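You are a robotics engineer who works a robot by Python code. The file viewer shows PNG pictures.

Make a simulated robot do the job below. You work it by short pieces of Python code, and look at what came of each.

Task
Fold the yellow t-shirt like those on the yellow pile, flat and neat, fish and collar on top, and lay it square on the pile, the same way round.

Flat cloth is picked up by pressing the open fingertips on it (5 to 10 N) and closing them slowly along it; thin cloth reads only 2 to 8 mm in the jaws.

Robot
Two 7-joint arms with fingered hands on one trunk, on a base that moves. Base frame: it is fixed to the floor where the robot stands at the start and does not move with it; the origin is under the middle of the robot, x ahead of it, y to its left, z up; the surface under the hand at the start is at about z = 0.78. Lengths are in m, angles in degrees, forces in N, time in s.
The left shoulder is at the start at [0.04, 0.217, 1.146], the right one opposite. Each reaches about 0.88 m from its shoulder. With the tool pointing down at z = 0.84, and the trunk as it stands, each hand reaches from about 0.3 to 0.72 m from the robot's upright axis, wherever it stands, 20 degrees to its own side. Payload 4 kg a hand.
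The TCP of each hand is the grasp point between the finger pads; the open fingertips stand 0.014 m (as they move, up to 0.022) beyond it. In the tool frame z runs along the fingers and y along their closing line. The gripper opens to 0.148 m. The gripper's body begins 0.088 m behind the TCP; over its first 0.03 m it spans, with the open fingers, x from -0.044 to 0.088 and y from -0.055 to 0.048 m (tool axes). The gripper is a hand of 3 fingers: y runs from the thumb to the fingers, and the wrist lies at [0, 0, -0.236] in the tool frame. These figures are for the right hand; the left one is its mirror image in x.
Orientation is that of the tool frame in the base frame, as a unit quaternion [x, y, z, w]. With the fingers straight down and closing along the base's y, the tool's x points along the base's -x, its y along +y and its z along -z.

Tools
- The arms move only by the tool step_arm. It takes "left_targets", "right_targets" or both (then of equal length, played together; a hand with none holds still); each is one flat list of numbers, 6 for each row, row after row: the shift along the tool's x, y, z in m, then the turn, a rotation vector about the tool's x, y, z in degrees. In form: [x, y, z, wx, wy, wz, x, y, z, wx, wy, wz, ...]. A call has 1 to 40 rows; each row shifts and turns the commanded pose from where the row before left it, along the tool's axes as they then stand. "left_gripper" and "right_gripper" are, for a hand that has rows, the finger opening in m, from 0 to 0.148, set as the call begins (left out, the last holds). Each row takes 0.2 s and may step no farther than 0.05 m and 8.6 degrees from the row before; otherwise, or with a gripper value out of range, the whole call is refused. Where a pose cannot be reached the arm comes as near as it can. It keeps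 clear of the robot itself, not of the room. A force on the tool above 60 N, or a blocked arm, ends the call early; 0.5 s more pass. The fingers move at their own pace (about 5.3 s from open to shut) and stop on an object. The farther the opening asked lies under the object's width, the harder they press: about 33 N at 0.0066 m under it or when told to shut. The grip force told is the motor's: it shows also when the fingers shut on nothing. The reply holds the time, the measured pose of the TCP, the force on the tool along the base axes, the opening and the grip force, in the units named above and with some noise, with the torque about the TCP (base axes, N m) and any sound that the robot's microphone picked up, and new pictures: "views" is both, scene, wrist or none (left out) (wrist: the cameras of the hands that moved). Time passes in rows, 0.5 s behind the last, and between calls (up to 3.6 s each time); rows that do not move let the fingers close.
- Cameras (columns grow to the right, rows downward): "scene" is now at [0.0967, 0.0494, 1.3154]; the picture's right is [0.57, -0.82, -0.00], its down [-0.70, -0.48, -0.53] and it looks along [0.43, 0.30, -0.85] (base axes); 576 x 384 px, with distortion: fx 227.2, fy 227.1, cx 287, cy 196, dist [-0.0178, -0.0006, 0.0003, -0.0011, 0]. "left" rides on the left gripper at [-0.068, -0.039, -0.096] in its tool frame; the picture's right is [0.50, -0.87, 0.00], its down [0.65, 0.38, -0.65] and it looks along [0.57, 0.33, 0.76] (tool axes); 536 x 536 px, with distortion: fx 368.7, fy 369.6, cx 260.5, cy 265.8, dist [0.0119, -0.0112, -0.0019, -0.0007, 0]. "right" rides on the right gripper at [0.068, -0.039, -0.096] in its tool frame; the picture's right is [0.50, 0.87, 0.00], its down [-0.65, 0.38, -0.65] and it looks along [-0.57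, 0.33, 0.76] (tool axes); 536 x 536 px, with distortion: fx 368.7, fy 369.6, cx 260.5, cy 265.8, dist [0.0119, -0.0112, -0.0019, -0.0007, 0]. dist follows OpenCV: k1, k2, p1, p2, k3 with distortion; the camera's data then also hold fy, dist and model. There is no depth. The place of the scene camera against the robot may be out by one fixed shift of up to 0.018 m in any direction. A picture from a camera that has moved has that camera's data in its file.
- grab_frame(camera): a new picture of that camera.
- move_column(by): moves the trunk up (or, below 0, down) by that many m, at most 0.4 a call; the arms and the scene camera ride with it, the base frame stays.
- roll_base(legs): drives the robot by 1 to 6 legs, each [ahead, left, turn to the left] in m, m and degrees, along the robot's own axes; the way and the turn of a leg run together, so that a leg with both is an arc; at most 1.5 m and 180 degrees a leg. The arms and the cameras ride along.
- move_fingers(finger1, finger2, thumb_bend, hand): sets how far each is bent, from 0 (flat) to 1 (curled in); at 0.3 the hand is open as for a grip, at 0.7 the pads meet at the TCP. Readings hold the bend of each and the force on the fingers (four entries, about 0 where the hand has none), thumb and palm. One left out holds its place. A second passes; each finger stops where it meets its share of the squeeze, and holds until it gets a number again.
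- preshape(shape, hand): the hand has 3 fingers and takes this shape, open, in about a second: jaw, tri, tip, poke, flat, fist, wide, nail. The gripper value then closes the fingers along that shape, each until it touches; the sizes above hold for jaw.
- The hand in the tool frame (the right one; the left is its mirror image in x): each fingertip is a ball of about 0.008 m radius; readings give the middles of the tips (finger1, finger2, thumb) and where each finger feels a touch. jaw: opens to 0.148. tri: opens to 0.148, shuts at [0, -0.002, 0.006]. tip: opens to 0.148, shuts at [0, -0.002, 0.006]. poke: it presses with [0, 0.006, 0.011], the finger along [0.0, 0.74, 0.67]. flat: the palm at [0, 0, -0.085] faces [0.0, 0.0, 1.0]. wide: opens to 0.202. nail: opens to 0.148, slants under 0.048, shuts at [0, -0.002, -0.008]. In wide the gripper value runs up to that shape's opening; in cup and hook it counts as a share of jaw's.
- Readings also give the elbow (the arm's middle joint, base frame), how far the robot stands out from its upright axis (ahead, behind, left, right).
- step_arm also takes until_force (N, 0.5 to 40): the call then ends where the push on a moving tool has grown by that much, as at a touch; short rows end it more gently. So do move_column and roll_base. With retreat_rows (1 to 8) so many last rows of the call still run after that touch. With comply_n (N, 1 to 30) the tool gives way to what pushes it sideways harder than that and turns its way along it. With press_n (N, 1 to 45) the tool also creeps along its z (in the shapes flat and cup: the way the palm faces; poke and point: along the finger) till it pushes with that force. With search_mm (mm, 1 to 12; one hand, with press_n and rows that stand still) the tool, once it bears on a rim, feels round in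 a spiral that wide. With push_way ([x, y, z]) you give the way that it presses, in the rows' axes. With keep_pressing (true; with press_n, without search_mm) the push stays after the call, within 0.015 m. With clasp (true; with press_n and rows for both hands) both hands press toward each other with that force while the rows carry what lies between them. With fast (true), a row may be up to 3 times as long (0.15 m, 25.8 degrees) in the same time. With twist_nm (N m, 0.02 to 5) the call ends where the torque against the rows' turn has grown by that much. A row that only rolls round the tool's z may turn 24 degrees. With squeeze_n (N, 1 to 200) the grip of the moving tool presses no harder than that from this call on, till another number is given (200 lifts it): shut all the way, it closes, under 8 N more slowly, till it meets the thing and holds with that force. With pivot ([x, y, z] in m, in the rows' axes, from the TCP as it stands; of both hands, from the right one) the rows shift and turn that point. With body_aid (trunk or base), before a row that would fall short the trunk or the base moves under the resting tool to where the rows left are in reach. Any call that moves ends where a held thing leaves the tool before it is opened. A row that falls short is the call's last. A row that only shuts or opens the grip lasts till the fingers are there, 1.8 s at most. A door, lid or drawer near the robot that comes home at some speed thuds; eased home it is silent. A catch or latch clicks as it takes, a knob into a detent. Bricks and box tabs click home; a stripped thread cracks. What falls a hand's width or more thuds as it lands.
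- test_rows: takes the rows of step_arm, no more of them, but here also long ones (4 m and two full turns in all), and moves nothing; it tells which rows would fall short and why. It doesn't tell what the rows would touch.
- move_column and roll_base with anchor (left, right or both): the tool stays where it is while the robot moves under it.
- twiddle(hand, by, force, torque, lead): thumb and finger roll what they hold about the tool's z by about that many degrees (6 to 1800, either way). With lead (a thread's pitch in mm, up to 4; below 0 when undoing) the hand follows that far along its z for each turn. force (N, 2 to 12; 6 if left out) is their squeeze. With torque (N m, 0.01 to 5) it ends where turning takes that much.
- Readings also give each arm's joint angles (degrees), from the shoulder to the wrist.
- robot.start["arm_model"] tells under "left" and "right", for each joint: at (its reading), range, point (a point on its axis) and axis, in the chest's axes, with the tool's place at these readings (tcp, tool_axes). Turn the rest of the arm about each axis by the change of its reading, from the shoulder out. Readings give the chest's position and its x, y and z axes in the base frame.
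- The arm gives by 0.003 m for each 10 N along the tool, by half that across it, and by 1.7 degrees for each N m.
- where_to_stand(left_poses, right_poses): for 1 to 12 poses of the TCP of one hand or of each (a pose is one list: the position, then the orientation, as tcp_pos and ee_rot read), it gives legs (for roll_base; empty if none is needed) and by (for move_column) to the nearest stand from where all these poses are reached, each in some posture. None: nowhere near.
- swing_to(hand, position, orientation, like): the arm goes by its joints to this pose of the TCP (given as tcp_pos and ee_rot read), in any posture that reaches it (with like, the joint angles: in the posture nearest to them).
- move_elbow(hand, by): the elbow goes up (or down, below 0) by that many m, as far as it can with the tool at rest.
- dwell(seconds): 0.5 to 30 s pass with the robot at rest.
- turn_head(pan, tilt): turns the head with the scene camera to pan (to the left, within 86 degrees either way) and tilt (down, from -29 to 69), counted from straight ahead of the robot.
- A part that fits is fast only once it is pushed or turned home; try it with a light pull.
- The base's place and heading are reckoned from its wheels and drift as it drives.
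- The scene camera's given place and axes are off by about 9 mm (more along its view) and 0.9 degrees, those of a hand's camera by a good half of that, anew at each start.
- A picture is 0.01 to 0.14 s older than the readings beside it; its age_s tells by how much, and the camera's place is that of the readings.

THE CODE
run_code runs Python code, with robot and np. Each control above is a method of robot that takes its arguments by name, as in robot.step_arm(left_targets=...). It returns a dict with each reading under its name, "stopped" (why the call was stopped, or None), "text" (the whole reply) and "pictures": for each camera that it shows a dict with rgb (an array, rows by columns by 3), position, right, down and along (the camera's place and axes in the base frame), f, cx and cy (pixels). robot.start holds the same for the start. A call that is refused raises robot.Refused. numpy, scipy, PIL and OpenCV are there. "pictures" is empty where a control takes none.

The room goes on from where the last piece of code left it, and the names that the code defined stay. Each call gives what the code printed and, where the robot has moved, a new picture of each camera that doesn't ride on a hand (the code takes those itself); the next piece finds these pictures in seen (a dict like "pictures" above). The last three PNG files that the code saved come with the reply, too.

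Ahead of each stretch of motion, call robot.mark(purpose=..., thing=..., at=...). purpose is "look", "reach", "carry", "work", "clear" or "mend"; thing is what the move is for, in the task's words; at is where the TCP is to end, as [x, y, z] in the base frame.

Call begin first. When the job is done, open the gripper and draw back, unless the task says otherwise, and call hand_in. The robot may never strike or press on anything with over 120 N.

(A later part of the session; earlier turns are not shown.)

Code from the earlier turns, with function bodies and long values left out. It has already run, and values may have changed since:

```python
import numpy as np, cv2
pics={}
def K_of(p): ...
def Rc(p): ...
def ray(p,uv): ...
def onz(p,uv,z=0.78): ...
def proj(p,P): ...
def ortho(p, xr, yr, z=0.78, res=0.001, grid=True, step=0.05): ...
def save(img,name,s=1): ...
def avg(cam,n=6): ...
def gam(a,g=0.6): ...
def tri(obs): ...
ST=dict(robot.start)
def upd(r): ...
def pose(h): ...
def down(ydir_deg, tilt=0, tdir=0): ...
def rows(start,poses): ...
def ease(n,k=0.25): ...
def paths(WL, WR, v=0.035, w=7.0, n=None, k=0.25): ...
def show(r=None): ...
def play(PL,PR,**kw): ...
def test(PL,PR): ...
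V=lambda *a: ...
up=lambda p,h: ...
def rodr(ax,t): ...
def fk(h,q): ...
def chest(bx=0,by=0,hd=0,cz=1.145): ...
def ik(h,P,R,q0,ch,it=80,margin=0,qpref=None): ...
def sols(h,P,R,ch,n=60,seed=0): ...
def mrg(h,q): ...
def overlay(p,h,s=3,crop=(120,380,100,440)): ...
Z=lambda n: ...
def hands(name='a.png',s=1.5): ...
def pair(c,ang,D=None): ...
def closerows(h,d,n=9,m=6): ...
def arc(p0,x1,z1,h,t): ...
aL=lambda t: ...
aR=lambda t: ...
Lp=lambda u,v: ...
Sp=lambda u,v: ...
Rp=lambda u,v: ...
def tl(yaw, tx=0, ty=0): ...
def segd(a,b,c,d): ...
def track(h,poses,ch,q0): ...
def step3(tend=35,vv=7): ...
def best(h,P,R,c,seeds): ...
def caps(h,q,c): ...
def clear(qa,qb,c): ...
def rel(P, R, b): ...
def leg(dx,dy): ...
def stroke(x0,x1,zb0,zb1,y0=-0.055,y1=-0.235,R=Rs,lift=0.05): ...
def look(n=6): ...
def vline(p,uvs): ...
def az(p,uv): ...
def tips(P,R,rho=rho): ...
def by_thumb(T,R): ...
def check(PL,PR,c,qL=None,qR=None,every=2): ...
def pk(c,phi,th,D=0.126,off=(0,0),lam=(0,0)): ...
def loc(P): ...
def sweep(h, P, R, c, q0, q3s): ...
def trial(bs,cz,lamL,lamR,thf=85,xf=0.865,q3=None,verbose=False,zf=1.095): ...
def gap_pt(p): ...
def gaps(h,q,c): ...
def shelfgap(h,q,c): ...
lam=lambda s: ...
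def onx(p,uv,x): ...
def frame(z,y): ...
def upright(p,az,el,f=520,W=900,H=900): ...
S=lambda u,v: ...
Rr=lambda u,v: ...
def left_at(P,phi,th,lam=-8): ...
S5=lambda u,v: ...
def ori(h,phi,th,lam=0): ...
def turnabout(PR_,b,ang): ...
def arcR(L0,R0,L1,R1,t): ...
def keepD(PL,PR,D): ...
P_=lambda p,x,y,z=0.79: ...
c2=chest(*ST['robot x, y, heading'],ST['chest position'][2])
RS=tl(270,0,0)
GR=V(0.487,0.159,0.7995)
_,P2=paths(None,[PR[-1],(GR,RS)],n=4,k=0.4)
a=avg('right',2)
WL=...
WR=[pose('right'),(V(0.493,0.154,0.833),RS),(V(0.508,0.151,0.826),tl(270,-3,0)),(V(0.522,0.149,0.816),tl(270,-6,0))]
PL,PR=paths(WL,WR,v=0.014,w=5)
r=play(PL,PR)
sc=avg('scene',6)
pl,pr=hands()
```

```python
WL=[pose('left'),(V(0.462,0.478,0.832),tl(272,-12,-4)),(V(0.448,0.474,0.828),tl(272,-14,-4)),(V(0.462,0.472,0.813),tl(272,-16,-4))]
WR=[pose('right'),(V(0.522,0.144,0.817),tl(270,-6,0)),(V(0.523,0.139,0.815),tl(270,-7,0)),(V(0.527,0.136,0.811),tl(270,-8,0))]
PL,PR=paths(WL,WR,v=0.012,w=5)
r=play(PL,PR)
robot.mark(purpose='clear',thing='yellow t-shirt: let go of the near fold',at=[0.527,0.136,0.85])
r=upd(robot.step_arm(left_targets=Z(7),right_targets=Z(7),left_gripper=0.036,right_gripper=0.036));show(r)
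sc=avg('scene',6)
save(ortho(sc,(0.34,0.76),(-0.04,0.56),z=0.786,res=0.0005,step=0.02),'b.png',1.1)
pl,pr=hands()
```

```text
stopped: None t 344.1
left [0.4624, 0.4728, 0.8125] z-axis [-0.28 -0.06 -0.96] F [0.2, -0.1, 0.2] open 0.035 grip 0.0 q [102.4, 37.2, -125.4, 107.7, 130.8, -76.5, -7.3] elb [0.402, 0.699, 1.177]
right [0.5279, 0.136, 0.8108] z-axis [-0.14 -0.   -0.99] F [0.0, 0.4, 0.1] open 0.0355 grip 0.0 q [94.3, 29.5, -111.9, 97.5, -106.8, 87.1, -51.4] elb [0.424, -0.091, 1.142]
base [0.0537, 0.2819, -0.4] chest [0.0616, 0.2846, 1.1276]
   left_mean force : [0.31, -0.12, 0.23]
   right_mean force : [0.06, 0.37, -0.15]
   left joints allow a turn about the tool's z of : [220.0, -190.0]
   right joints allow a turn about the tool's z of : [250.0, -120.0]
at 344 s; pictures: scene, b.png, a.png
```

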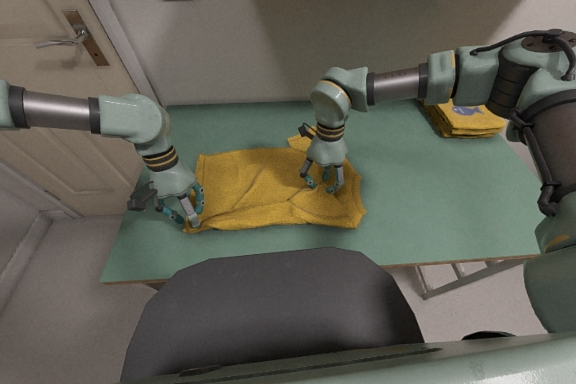

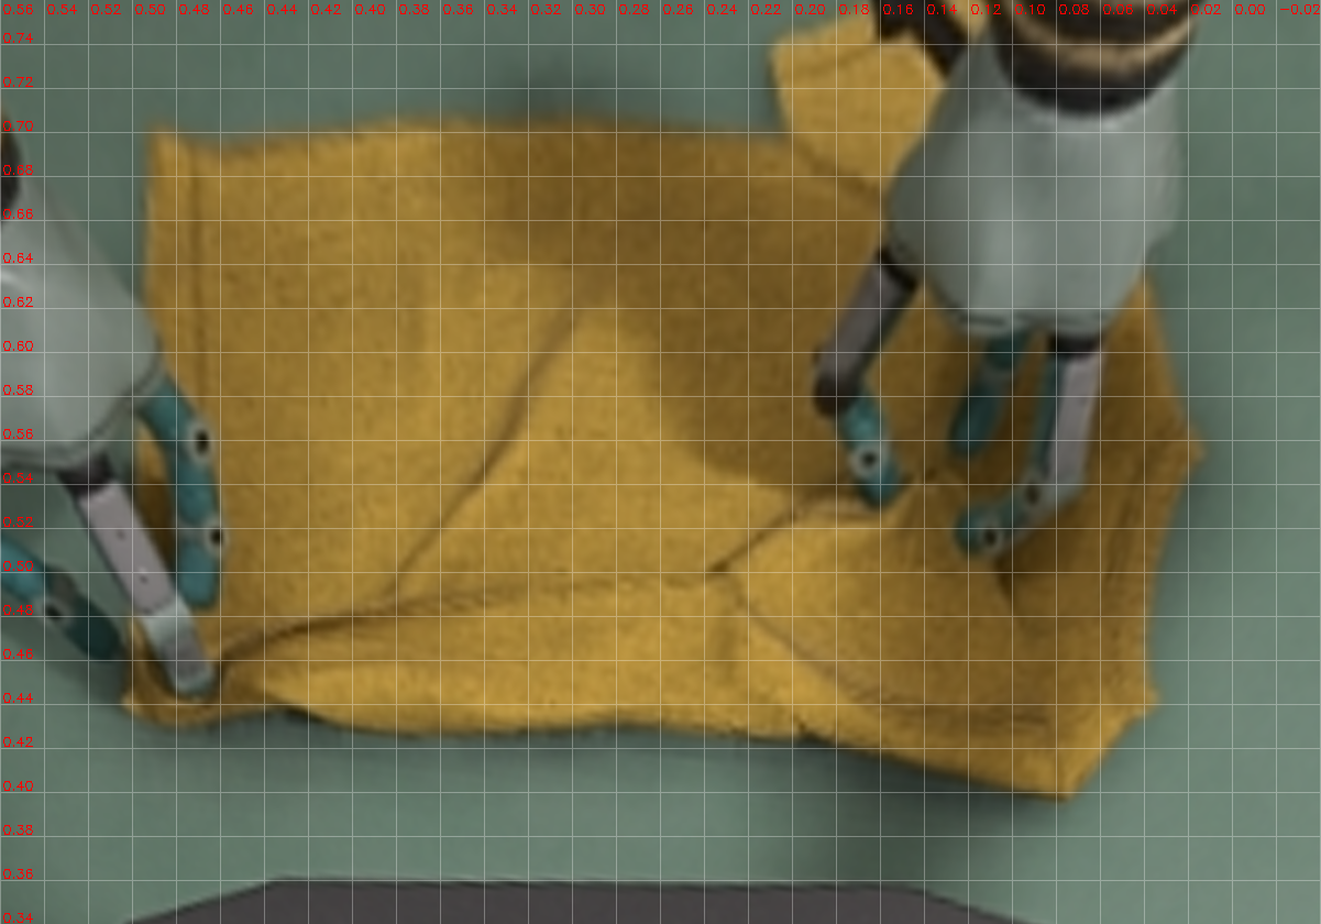

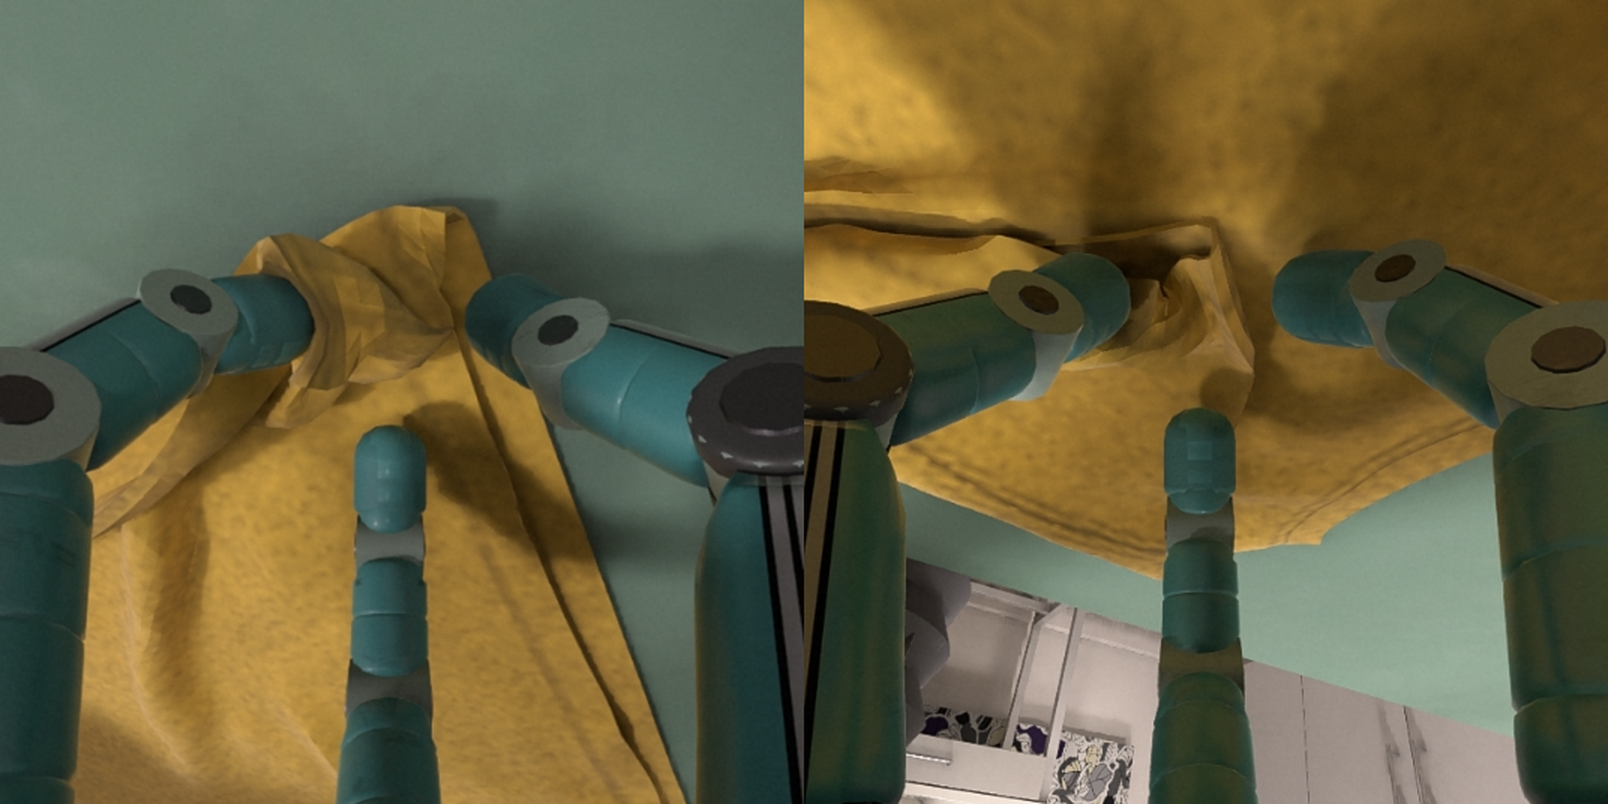

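```python
robot.mark(purpose='work',thing='yellow t-shirt: brush the flap corner and sleeve tip flat',at=[0.545,0.50,0.86])
WL=[pose('left'),(V(0.480,0.481,0.809),tl(272,-14,-4)),(V(0.512,0.494,0.807),tl(272,-12,-4)),(V(0.54,0.503,0.81),tl(272,-10,-4)),(V(0.55,0.503,0.86),tl(272,-6,-4))]
WR=[pose('right'),(V(0.542,0.137,0.809),tl(270,-8,0)),(V(0.566,0.138,0.808),tl(270,-8,0)),(V(0.588,0.138,0.81),tl(270,-6,0)),(V(0.60,0.138,0.862),tl(270,0,0))]
PL,PR=paths(WL,WR,v=0.012,w=5)
r=play(PL,PR);show(r)
sc=avg('scene',6)
save(ortho(sc,(0.34,0.76),(-0.04,0.56),z=0.786,res=0.0005,step=0.02),'b.png',1.1)
pl,pr=hands()
```

```text
stopped: None t 347.4
left [0.5503, 0.5023, 0.8599] z-axis [-0.11 -0.07 -0.99] F [0.2, 0.1, -0.5] open 0.035 grip 0.0 q [107.0, 39.1, -122.7, 97.7, 131.5, -79.9, -15.4] elb [0.391, 0.708, 1.199]
right [0.5994, 0.1378, 0.862] z-axis [-0. -0. -1.] F [-0.1, 0.0, -0.7] open 0.0355 grip 0.2 q [99.5, 26.8, -110.7, 88.6, -106.7, 88.0, -57.4] elb [0.428, -0.075, 1.173]
base [0.0537, 0.2819, -0.4] chest [0.0617, 0.2848, 1.1264]
   left joints allow a turn about the tool's z of : [200.0, -200.0]
   right joints allow a turn about the tool's z of : [260.0, -110.0]
at 347 s; pictures: scene, b.png, a.png
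```

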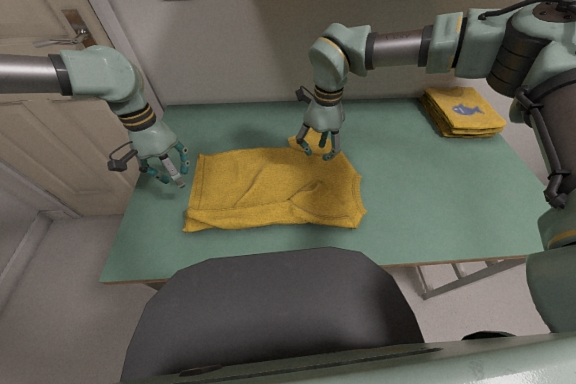

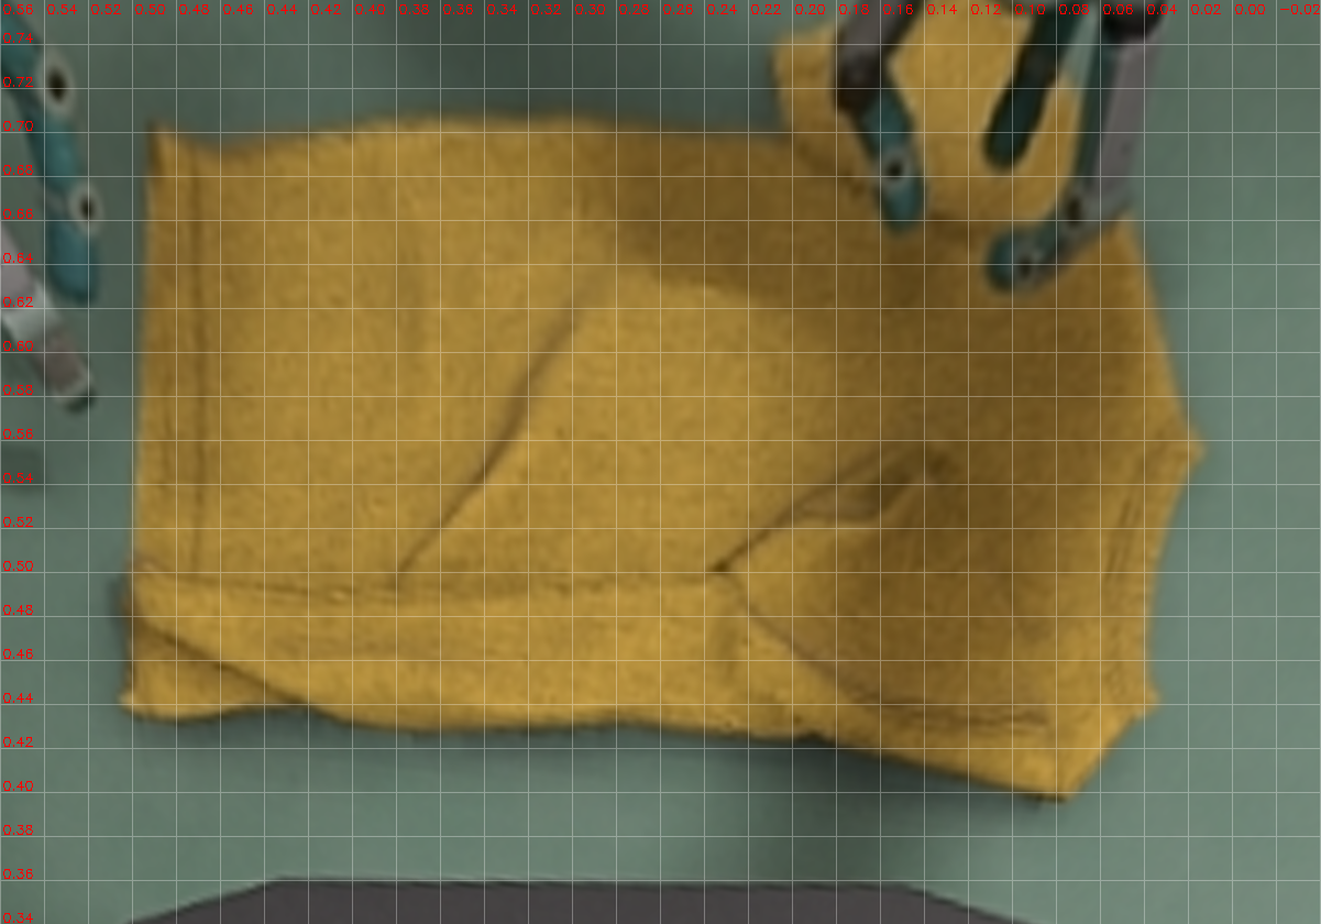

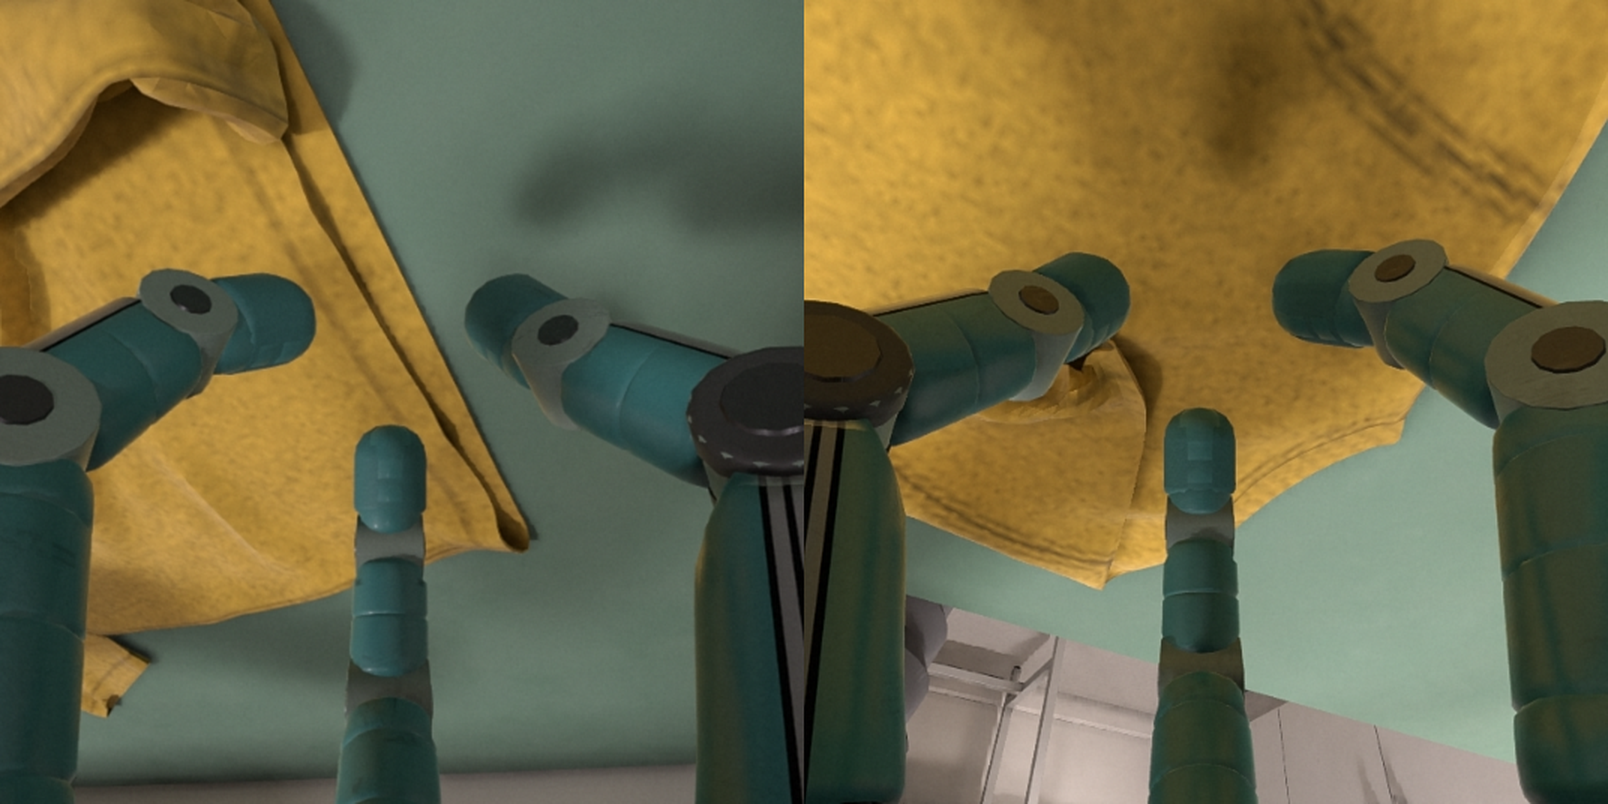

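```python
robot.mark(purpose='work',thing='yellow t-shirt: smooth the near flap at the hem',at=[0.55,0.478,0.806])
Rs2=tl(272,-20,0)
def low(R,rho=0.0255):
    T=tips(V(0,0,0),R,rho);return T[np.argmin(T[:,2])]-V(0,0,0.008)
o=low(Rs2);print(o)
B=lambda x,y,z:(V(x,y,z)-o,Rs2)
WL=[pose('left'),B(0.462,0.478,0.825),B(0.452,0.478,0.795),B(0.48,0.48,0.7915),B(0.53,0.482,0.7905),B(0.555,0.482,0.80)]
PL,_=paths(WL,None,v=0.016,w=5,k=0.15);print(len(PL))
r=play(PL,None)
robot.mark(purpose='reach',thing='yellow t-shirt: far hem corner and far sleeve tip',at=[0.772,0.125,0.80])
RLf=tl(272,2,0);RRf=tl(270,14,0)
WL=[pose('left'),(V(0.62,0.476,0.852),tl(272,-8,0)),(V(0.683,0.47,0.862),RLf)]
WR=[pose('right'),(V(0.68,0.13,0.866),tl(270,7,0)),(V(0.758,0.124,0.862),RRf)]
PL,PR=paths(WL,WR,v=0.03,w=6);q2=check(PL,PR,c2,every=4);test(PL,PR)
r=play(PL,PR,left_gripper=0.044,right_gripper=0.044);show(r)
sc=avg('scene',6);pl=avg('left',4);pr=avg('right',4);pics['s32']=sc
save(ortho(sc,(0.34,0.86),(-0.04,0.56),z=0.786,res=0.0005,step=0.02),'b.png',1)
save(gam(np.hstack([ortho(pl,(0.60,0.80),(0.36,0.56),z=0.785,res=0.00025,step=0.02),ortho(pr,(0.66,0.86),(0.02,0.22),z=0.785,res=0.00025,step=0.02)]),0.8),'a.png',1)
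```

```text
[ 0.0191046  -0.01197155 -0.02133857]
18
0 [0.58  0.313 0.845] e 0.000 0.000 shelf 0.119 0.074 arm 0.207 [  98   30 -121   81  144  -93  -17] [  99   25 -111   85 -107   87  -59]
4 [0.684 0.3   0.862] e 0.000 0.000 shelf 0.065 0.058 arm 0.195 [  99   24 -117   68  135  -89  -23] [  95   19 -110   62 -107   82  -71]
6 [0.72  0.297 0.862] e 0.000 0.000 shelf 0.059 0.064 arm 0.197 [  98   23 -115   64  131  -86  -25] [  93   14 -109   49 -106   79  -77]
every row is in reach
stopped: None t 354.9
left [0.6834, 0.4701, 0.8619] z-axis [ 0.03 -0.   -1.  ] F [-0.3, 0.1, 0.4] open 0.0415 grip 0.1 q [98.4, 23.8, -113.8, 66.4, 129.7, -87.0, -22.9] elb [0.443, 0.619, 1.1671]
right [0.7584, 0.1246, 0.8616] z-axis [ 0.24  0.   -0.97] F [-0.3, -0.3, 0.0] open 0.0428 grip 0.1 q [93.9, 15.6, -108.8, 52.6, -107.0, 78.7, -75.3] elb [0.453, -0.007, 1.143]
base [0.0537, 0.2819, -0.4] chest [0.0627, 0.2846, 1.1277]
   left joints allow a turn about the tool's z of : [160.0, -210.0]
   right joints allow a turn about the tool's z of : [270.0, -90.0]
Traceback (most recent call last):
  File "code132", line 18, in <module>
    save(gam(np.hstack([ortho(pl,(0.60,0.80),(0.36,0.56),z=0.785,res=0.00025,step=0.02),ortho(pr,(0.66,0.86),(0.02,0.22),z=0.785,res=0.00025,step=0.02)]),0.8),'a.png',1)
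             ~~~~~~~~~^^^^^^^^^^^^^^^^^^^^^^^^^^^^^^^^^^^^^^^^^^^^^^^^^^^^^^^^^^^^^^^^^^^^^^^^^^^^^^^^^^^^^^^^^^^^^^^^^^^^^^^^^^^^^^^^^^^^^^^^^^^^^^^^^^^
ValueError: all the input array dimensions except for the concatenation axis must match exactly, but along dimension 0, the array at index 0 has size 801 and the array at index 1 has size 800
at 355 s; pictures: scene, b.png
```

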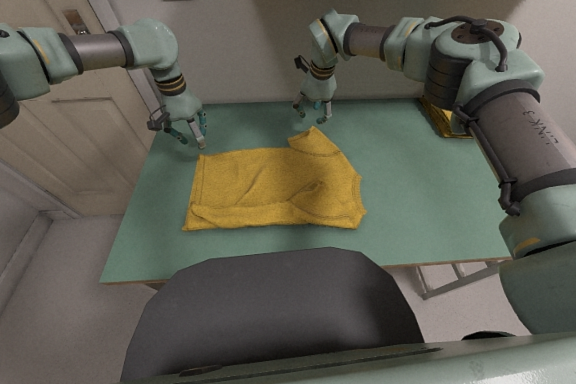

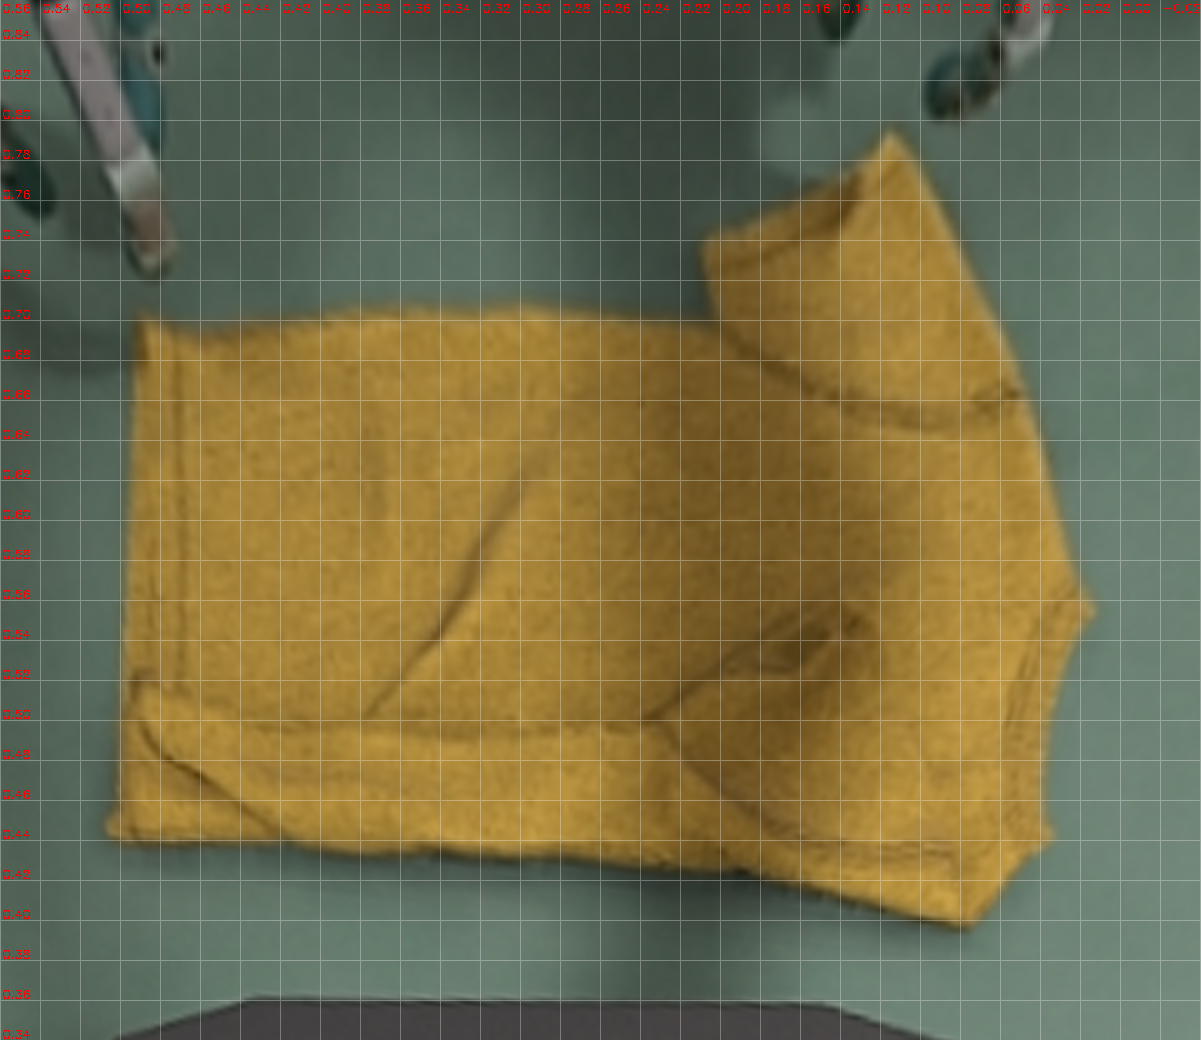

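```python
def hs(*ims):
    n=min(i.shape[0] for i in ims);return np.hstack([i[:n] for i in ims])
save(gam(hs(ortho(pl,(0.60,0.80),(0.36,0.56),z=0.785,res=0.00025,step=0.02),ortho(pr,(0.66,0.86),(0.02,0.22),z=0.785,res=0.00025,step=0.02)),0.8),'a.png',1)
save(gam(hs(pl['rgb'],pr['rgb']),0.8),'b.png',1.6)
```

```text
at 355 s; pictures: a.png, b.png
```

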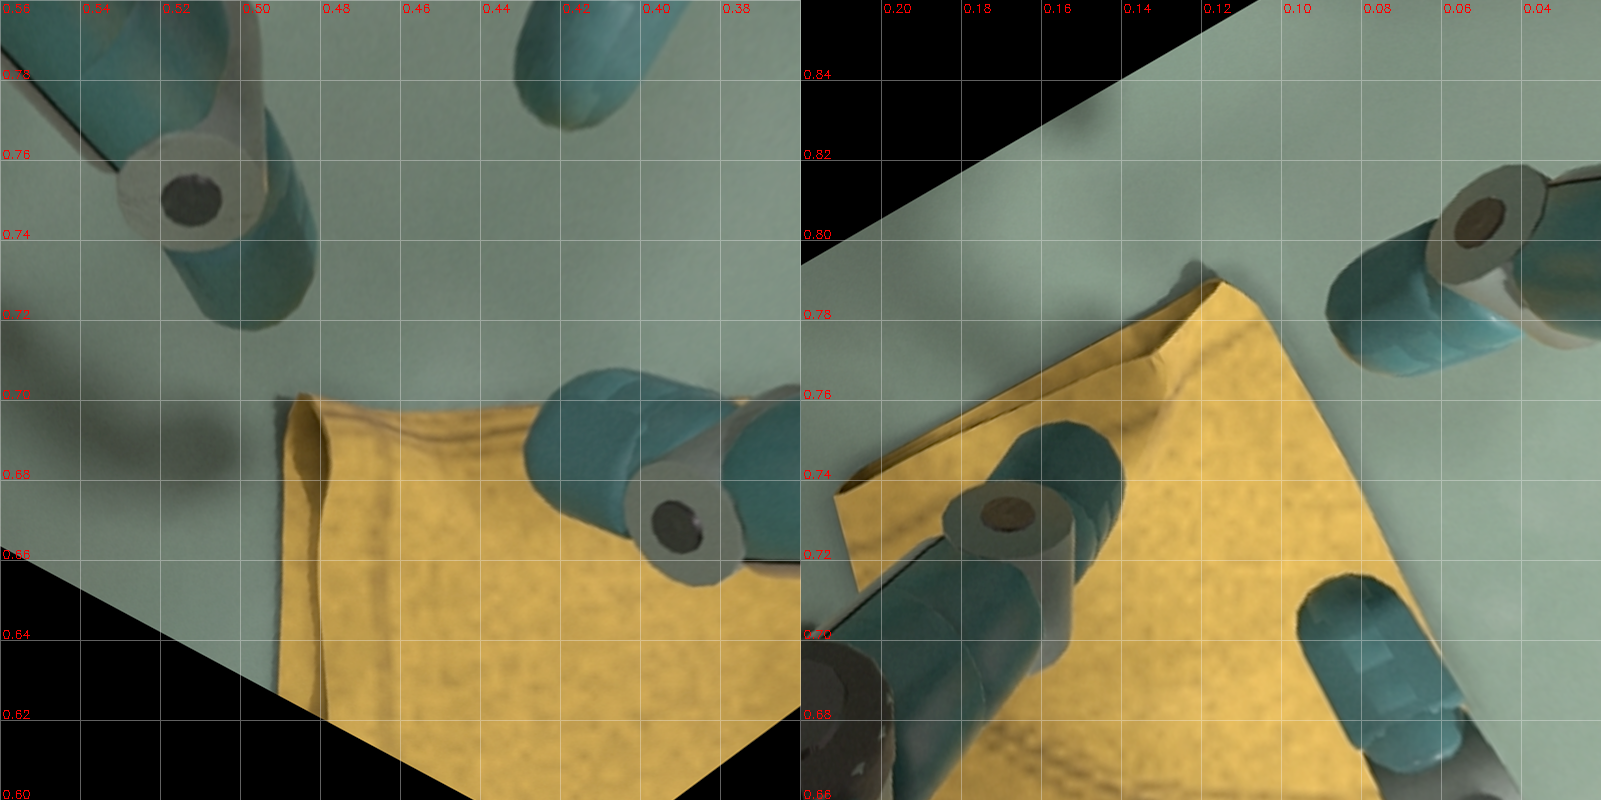

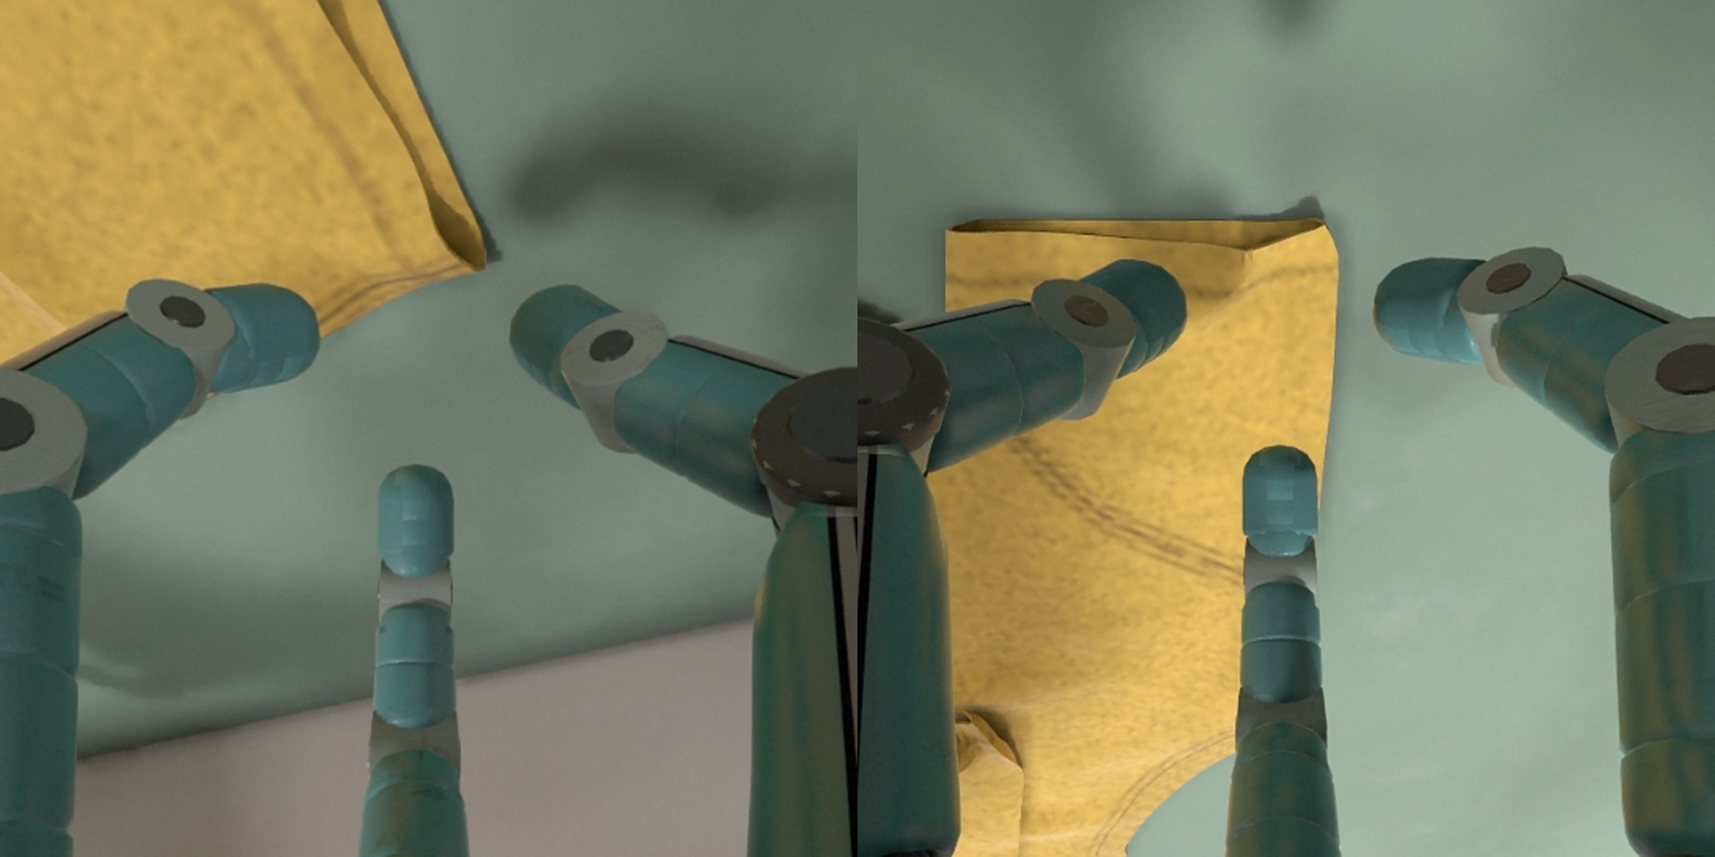

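```python
GL=V(0.686,0.473,0.7955);RLf=tl(272,0,0)
Cv=V(0.773,0.117,0.796);GR=Cv-RRf.apply([0,0,.006]);print(tips(GR,RRf,0.0295).round(3))
PL,PR=paths([pose('left'),(GL,RLf)],[pose('right'),(GR,RRf)],n=7,k=0.4)
r=play(PL,PR);print(ST['left_contact_force'],ST['right_contact_force'])
f=[0.12,0.25,0.38,0.5,0.63,0.76,0.88,1,1,1]
r=play([(GL+V(-0.002,-0.003,0)*k,RLf) for k in f],[(GR+V(-0.003,0,-0.0065)*k,RRf) for k in f],left_gripper=0.0,right_gripper=0.0);show(r)
print(ST['left_fingertips'],ST['right_fingertips'])
pl,pr=hands()
```

```text
[[0.798 0.102 0.802]
 [0.748 0.102 0.79 ]
 [0.773 0.147 0.796]]
[0.0, 0.1, 2.1] [-0.1, 0.8, 0.5]
stopped: None t 359.3
left [0.6841, 0.4705, 0.7957] z-axis [ 0.01 -0.   -1.  ] F [0.4, -0.3, 2.4] open 0.0019 grip 33.0 q [91.4, 21.4, -114.6, 60.5, 126.9, -82.2, -27.1] elb [0.449, 0.605, 1.124]
right [0.7682, 0.1167, 0.7966] z-axis [ 0.24 -0.   -0.97] F [-1.0, 0.7, 2.5] open 0.0 grip 32.8 q [86.5, 12.1, -108.3, 42.2, -106.3, 73.7, -79.2] elb [0.455, 0.015, 1.096]
base [0.0537, 0.2819, -0.4] chest [0.0618, 0.2847, 1.1272]
   left_mean force : [0.26, 0.48, 2.81]
   right_mean force : [-1.16, -0.05, 3.36]
   left joints allow a turn about the tool's z of : [150.0, -210.0]
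   right joints allow a turn about the tool's z of : [260.0, -90.0]
[[-0.0112, 0.0061, 0.0014], [0.0034, 0.0091, 0.005], [0.0007, -0.0027, 0.0057]] [[0.0039, 0.0053, 0.0082], [-0.0057, 0.0039, 0.0065], [0.0002, -0.0036, 0.0069]]
at 359 s; pictures: scene, a.png
```

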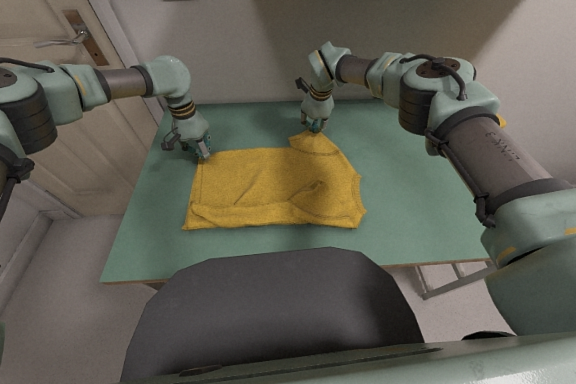

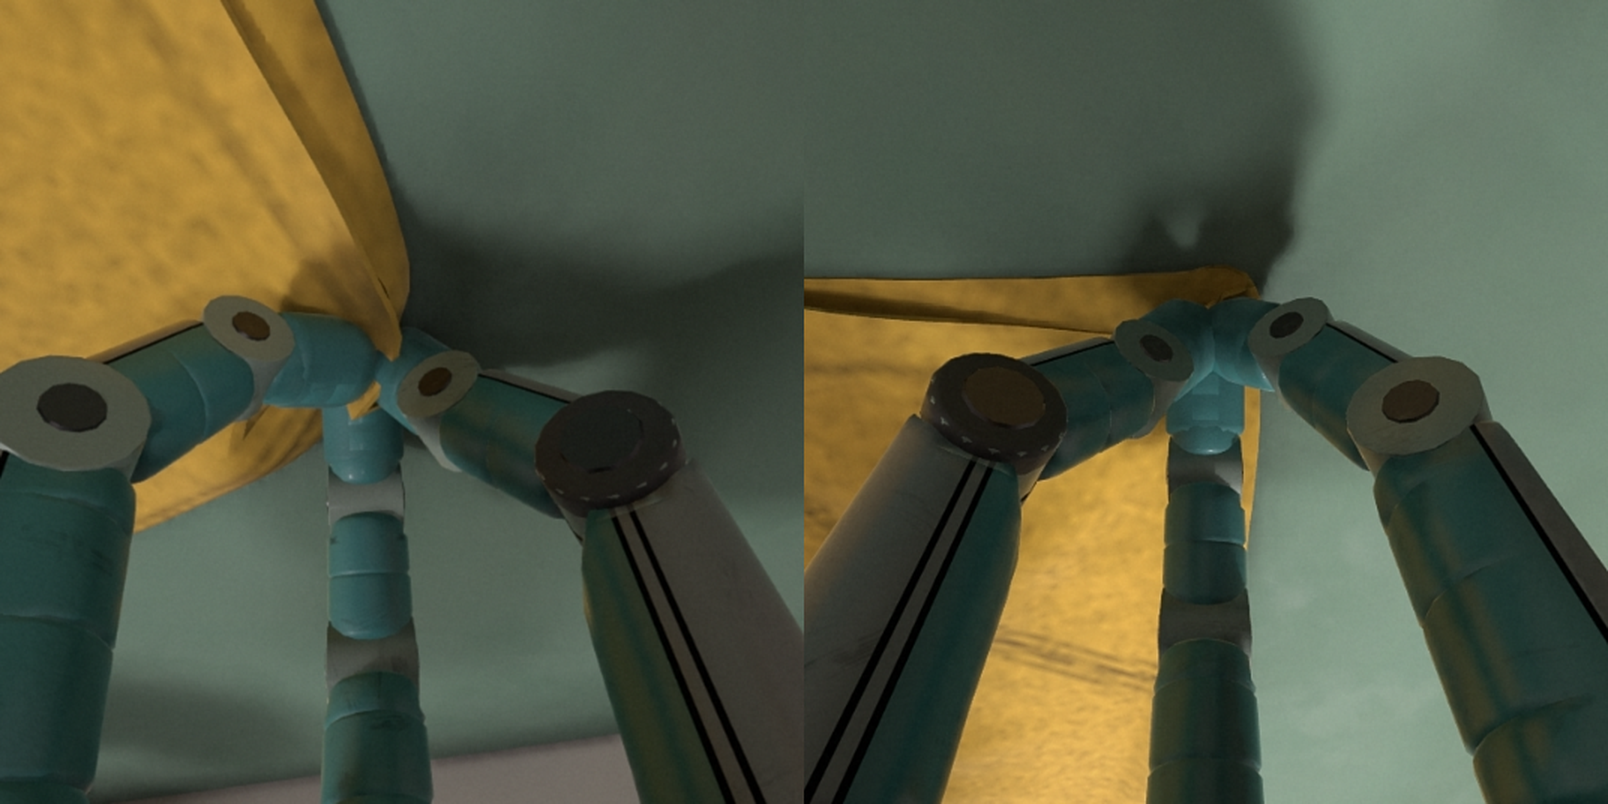

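```python
robot.mark(purpose='work',thing='yellow t-shirt: fold the far side over the back',at=[0.475,0.14,0.822])
WL=[pose('left'),(V(0.680,0.471,0.812),RLf),(V(0.668,0.472,0.828),tl(272,3,0))]
WR=[pose('right'),(V(0.755,0.119,0.83),RRf),(V(0.712,0.124,0.872),tl(270,14,0))]
PL,PR=paths(WL,WR,v=0.02,w=5);q2=check(PL,PR,c2,every=4)
r=play(PL,PR);show(r)
sc=avg('scene',3);save(gam(sc['rgb'][100:250,160:400],0.8),'b.png',5)
pl,pr=hands()
```

```text
0 [0.724 0.294 0.803] e 0.000 0.000 shelf 0.119 0.120 arm 0.204 [  91   21 -114   58  128  -83  -29] [  87   12 -108   41 -106   75  -80]
4 [0.696 0.297 0.846] e 0.000 0.000 shelf 0.097 0.060 arm 0.200 [  95   25 -115   69  125  -81  -23] [  96   21 -110   66 -110   78  -66]
5 [0.69  0.298 0.85 ] e 0.000 0.000 shelf 0.096 0.056 arm 0.200 [  96   25 -116   70  124  -81  -22] [  97   22 -110   70 -110   79  -64]
stopped: None t 361.2
left [0.6681, 0.4715, 0.8268] z-axis [ 0.05 -0.   -1.  ] F [0.6, -0.3, -0.1] open 0.0019 grip 33.0 q [96.3, 26.0, -115.2, 72.5, 123.6, -80.8, -20.7] elb [0.439, 0.633, 1.153]
right [0.7116, 0.1238, 0.8703] z-axis [ 0.24  0.   -0.97] F [-0.3, 0.5, -0.2] open 0.0 grip 3.1 q [97.6, 22.7, -110.2, 72.0, -110.9, 78.4, -62.6] elb [0.439, -0.051, 1.164]
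base [0.0537, 0.2819, -0.4] chest [0.0626, 0.2844, 1.1271]
   left joints allow a turn about the tool's z of : [160.0, -210.0]
   right joints allow a turn about the tool's z of : [260.0, -110.0]
at 361 s; pictures: scene, b.png, a.png
```

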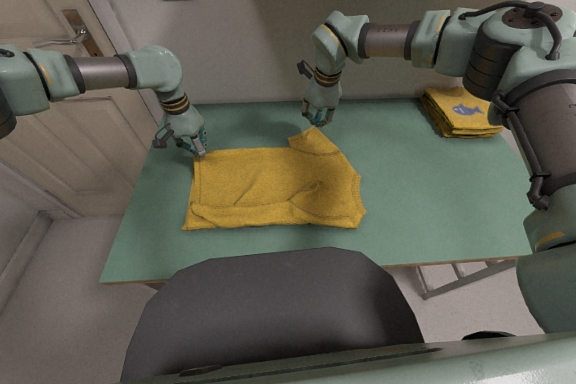

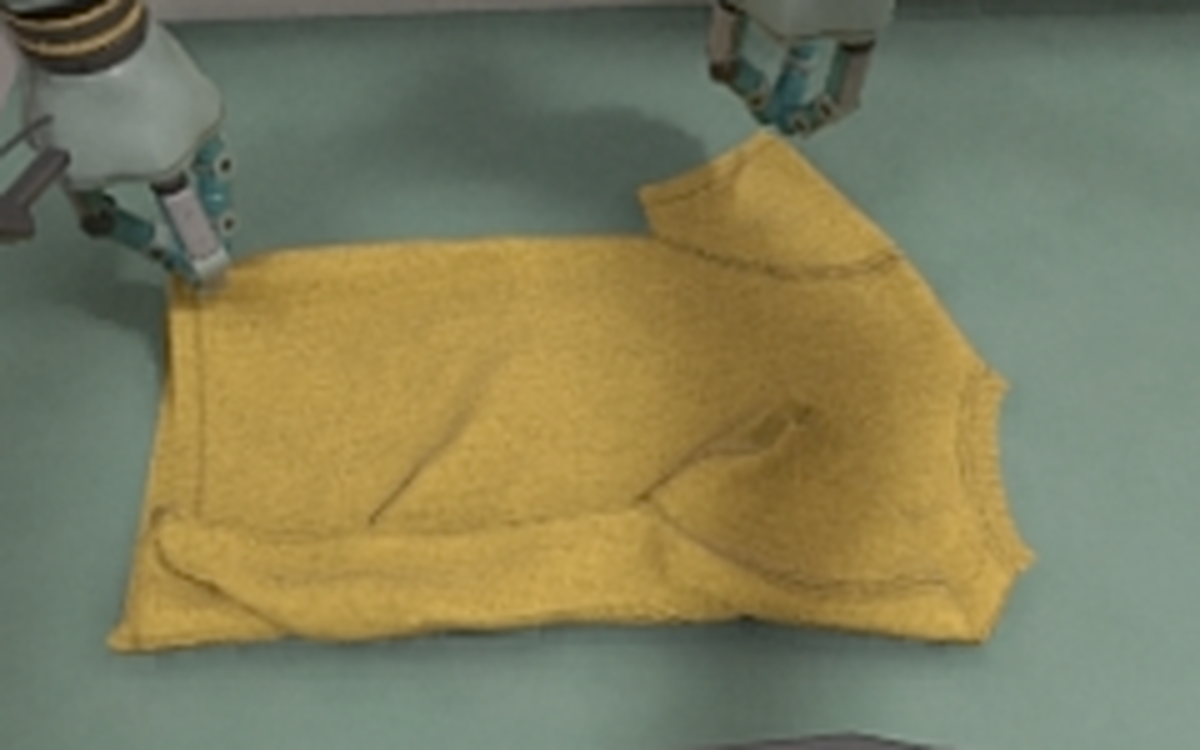

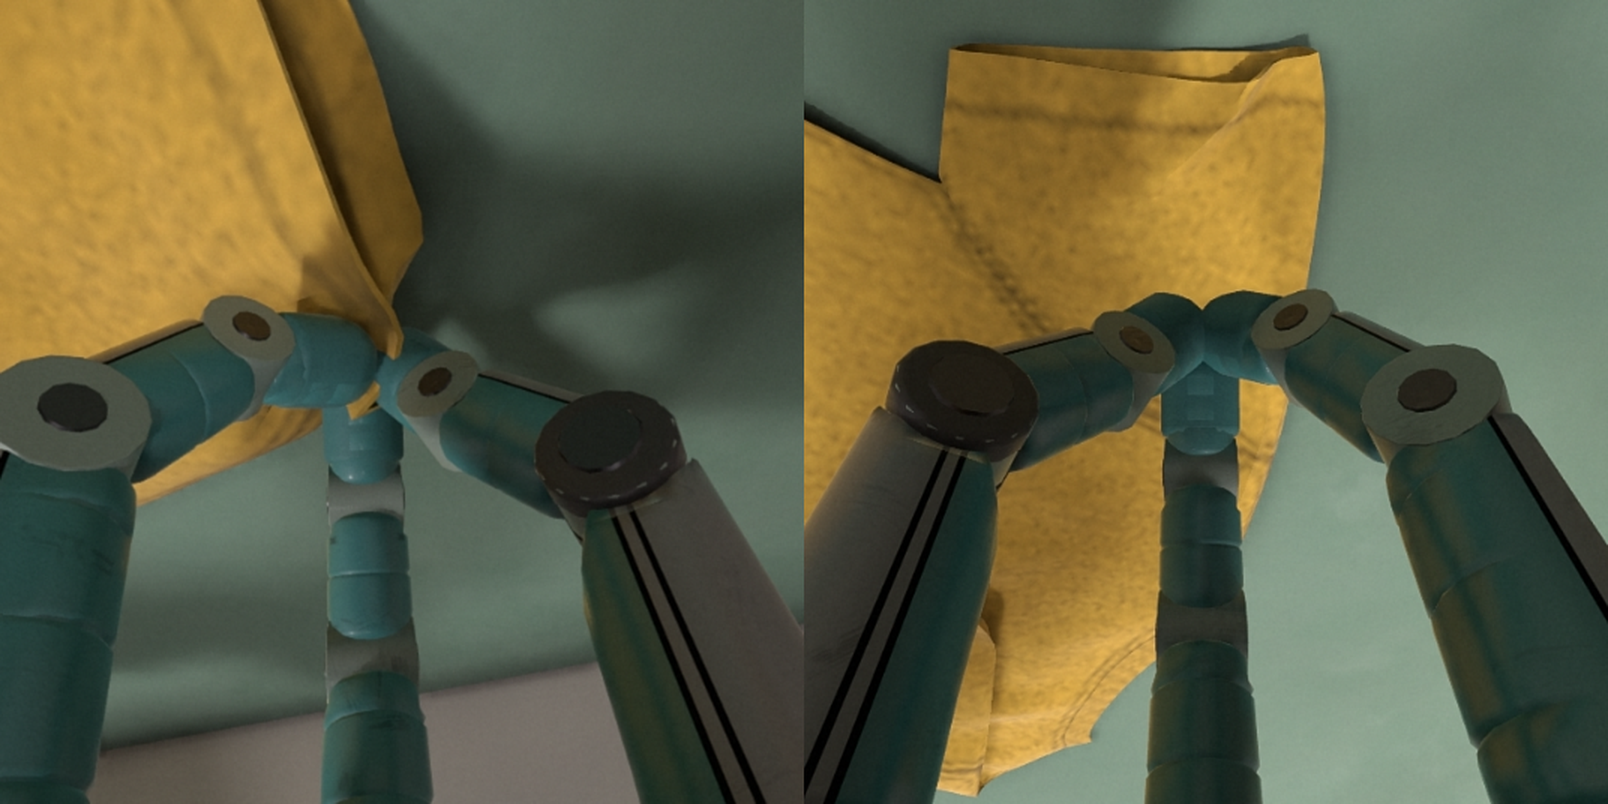

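```python
print([onz(pr,((1318-804)/1.5,52/1.5),0.787).round(3)])
robot.mark(purpose='mend',thing='yellow t-shirt: tip of the far sleeve',at=[0.764,0.118,0.796])
RRg=tl(270,9,0);GR=V(0.765,0.118,0.803)
_,PR=paths(None,[pose('right'),(V(0.755,0.119,0.84),tl(270,11,0)),(GR,RRg)],n=10,k=0.3)
test(None,PR)
r=play(None,PR,right_gripper=0.046);print(ST['right_opening'],ST['right_contact_force'],ST['right_joint angles'])
r=upd(robot.step_arm(right_targets=Z(4),press_n=7));print(ST['right_tcp_pos'],ST['right_fingertips'])
r=upd(robot.step_arm(right_targets=closerows('right',V(-0.008,0.0,0),n=10),press_n=7,right_gripper=0.0));show(r);print(ST['right_fingertips'])
pl,pr=hands()
```

```text
[array([[0.793, 0.115, 0.787]])]
every row is in reach
0.0466 [-0.1, -0.6, -0.8] [86.5, 8.0, -108.8, 32.0, -102.0, 80.5, -89.3]
[0.7654, 0.1174, 0.7978] [[0.0273, 0.0155, 0.0058], [-0.0271, 0.0162, 0.0043], [0.0005, -0.0307, 0.0062]]
stopped: None t 368.8
left [0.668, 0.4715, 0.8268] z-axis [ 0.05 -0.   -1.  ] F [0.2, -0.2, -0.2] open 0.0019 grip 32.9 q [96.3, 26.0, -115.2, 72.6, 123.6, -80.8, -20.7] elb [0.439, 0.633, 1.153]
right [0.7587, 0.1178, 0.7913] z-axis [ 0.16 -0.   -0.99] F [0.6, 0.2, 0.1] open 0.0 grip 33.2 q [85.9, 9.4, -109.1, 35.6, -102.7, 78.9, -86.3] elb [0.457, 0.032, 1.092]
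base [0.0536, 0.2819, -0.4] chest [0.0629, 0.2846, 1.1271]
   left_mean force : [0.41, -0.15, -0.12]
   right_mean force : [0.98, 0.54, 4.23]
   right joints allow a turn about the tool's z of : [260.0, -80.0]
[[-0.0194, 0.0074, -0.0049], [-0.0058, -0.011, -0.0072], [0.0007, 0.0093, -0.0019]]
at 369 s; pictures: scene, a.png
```

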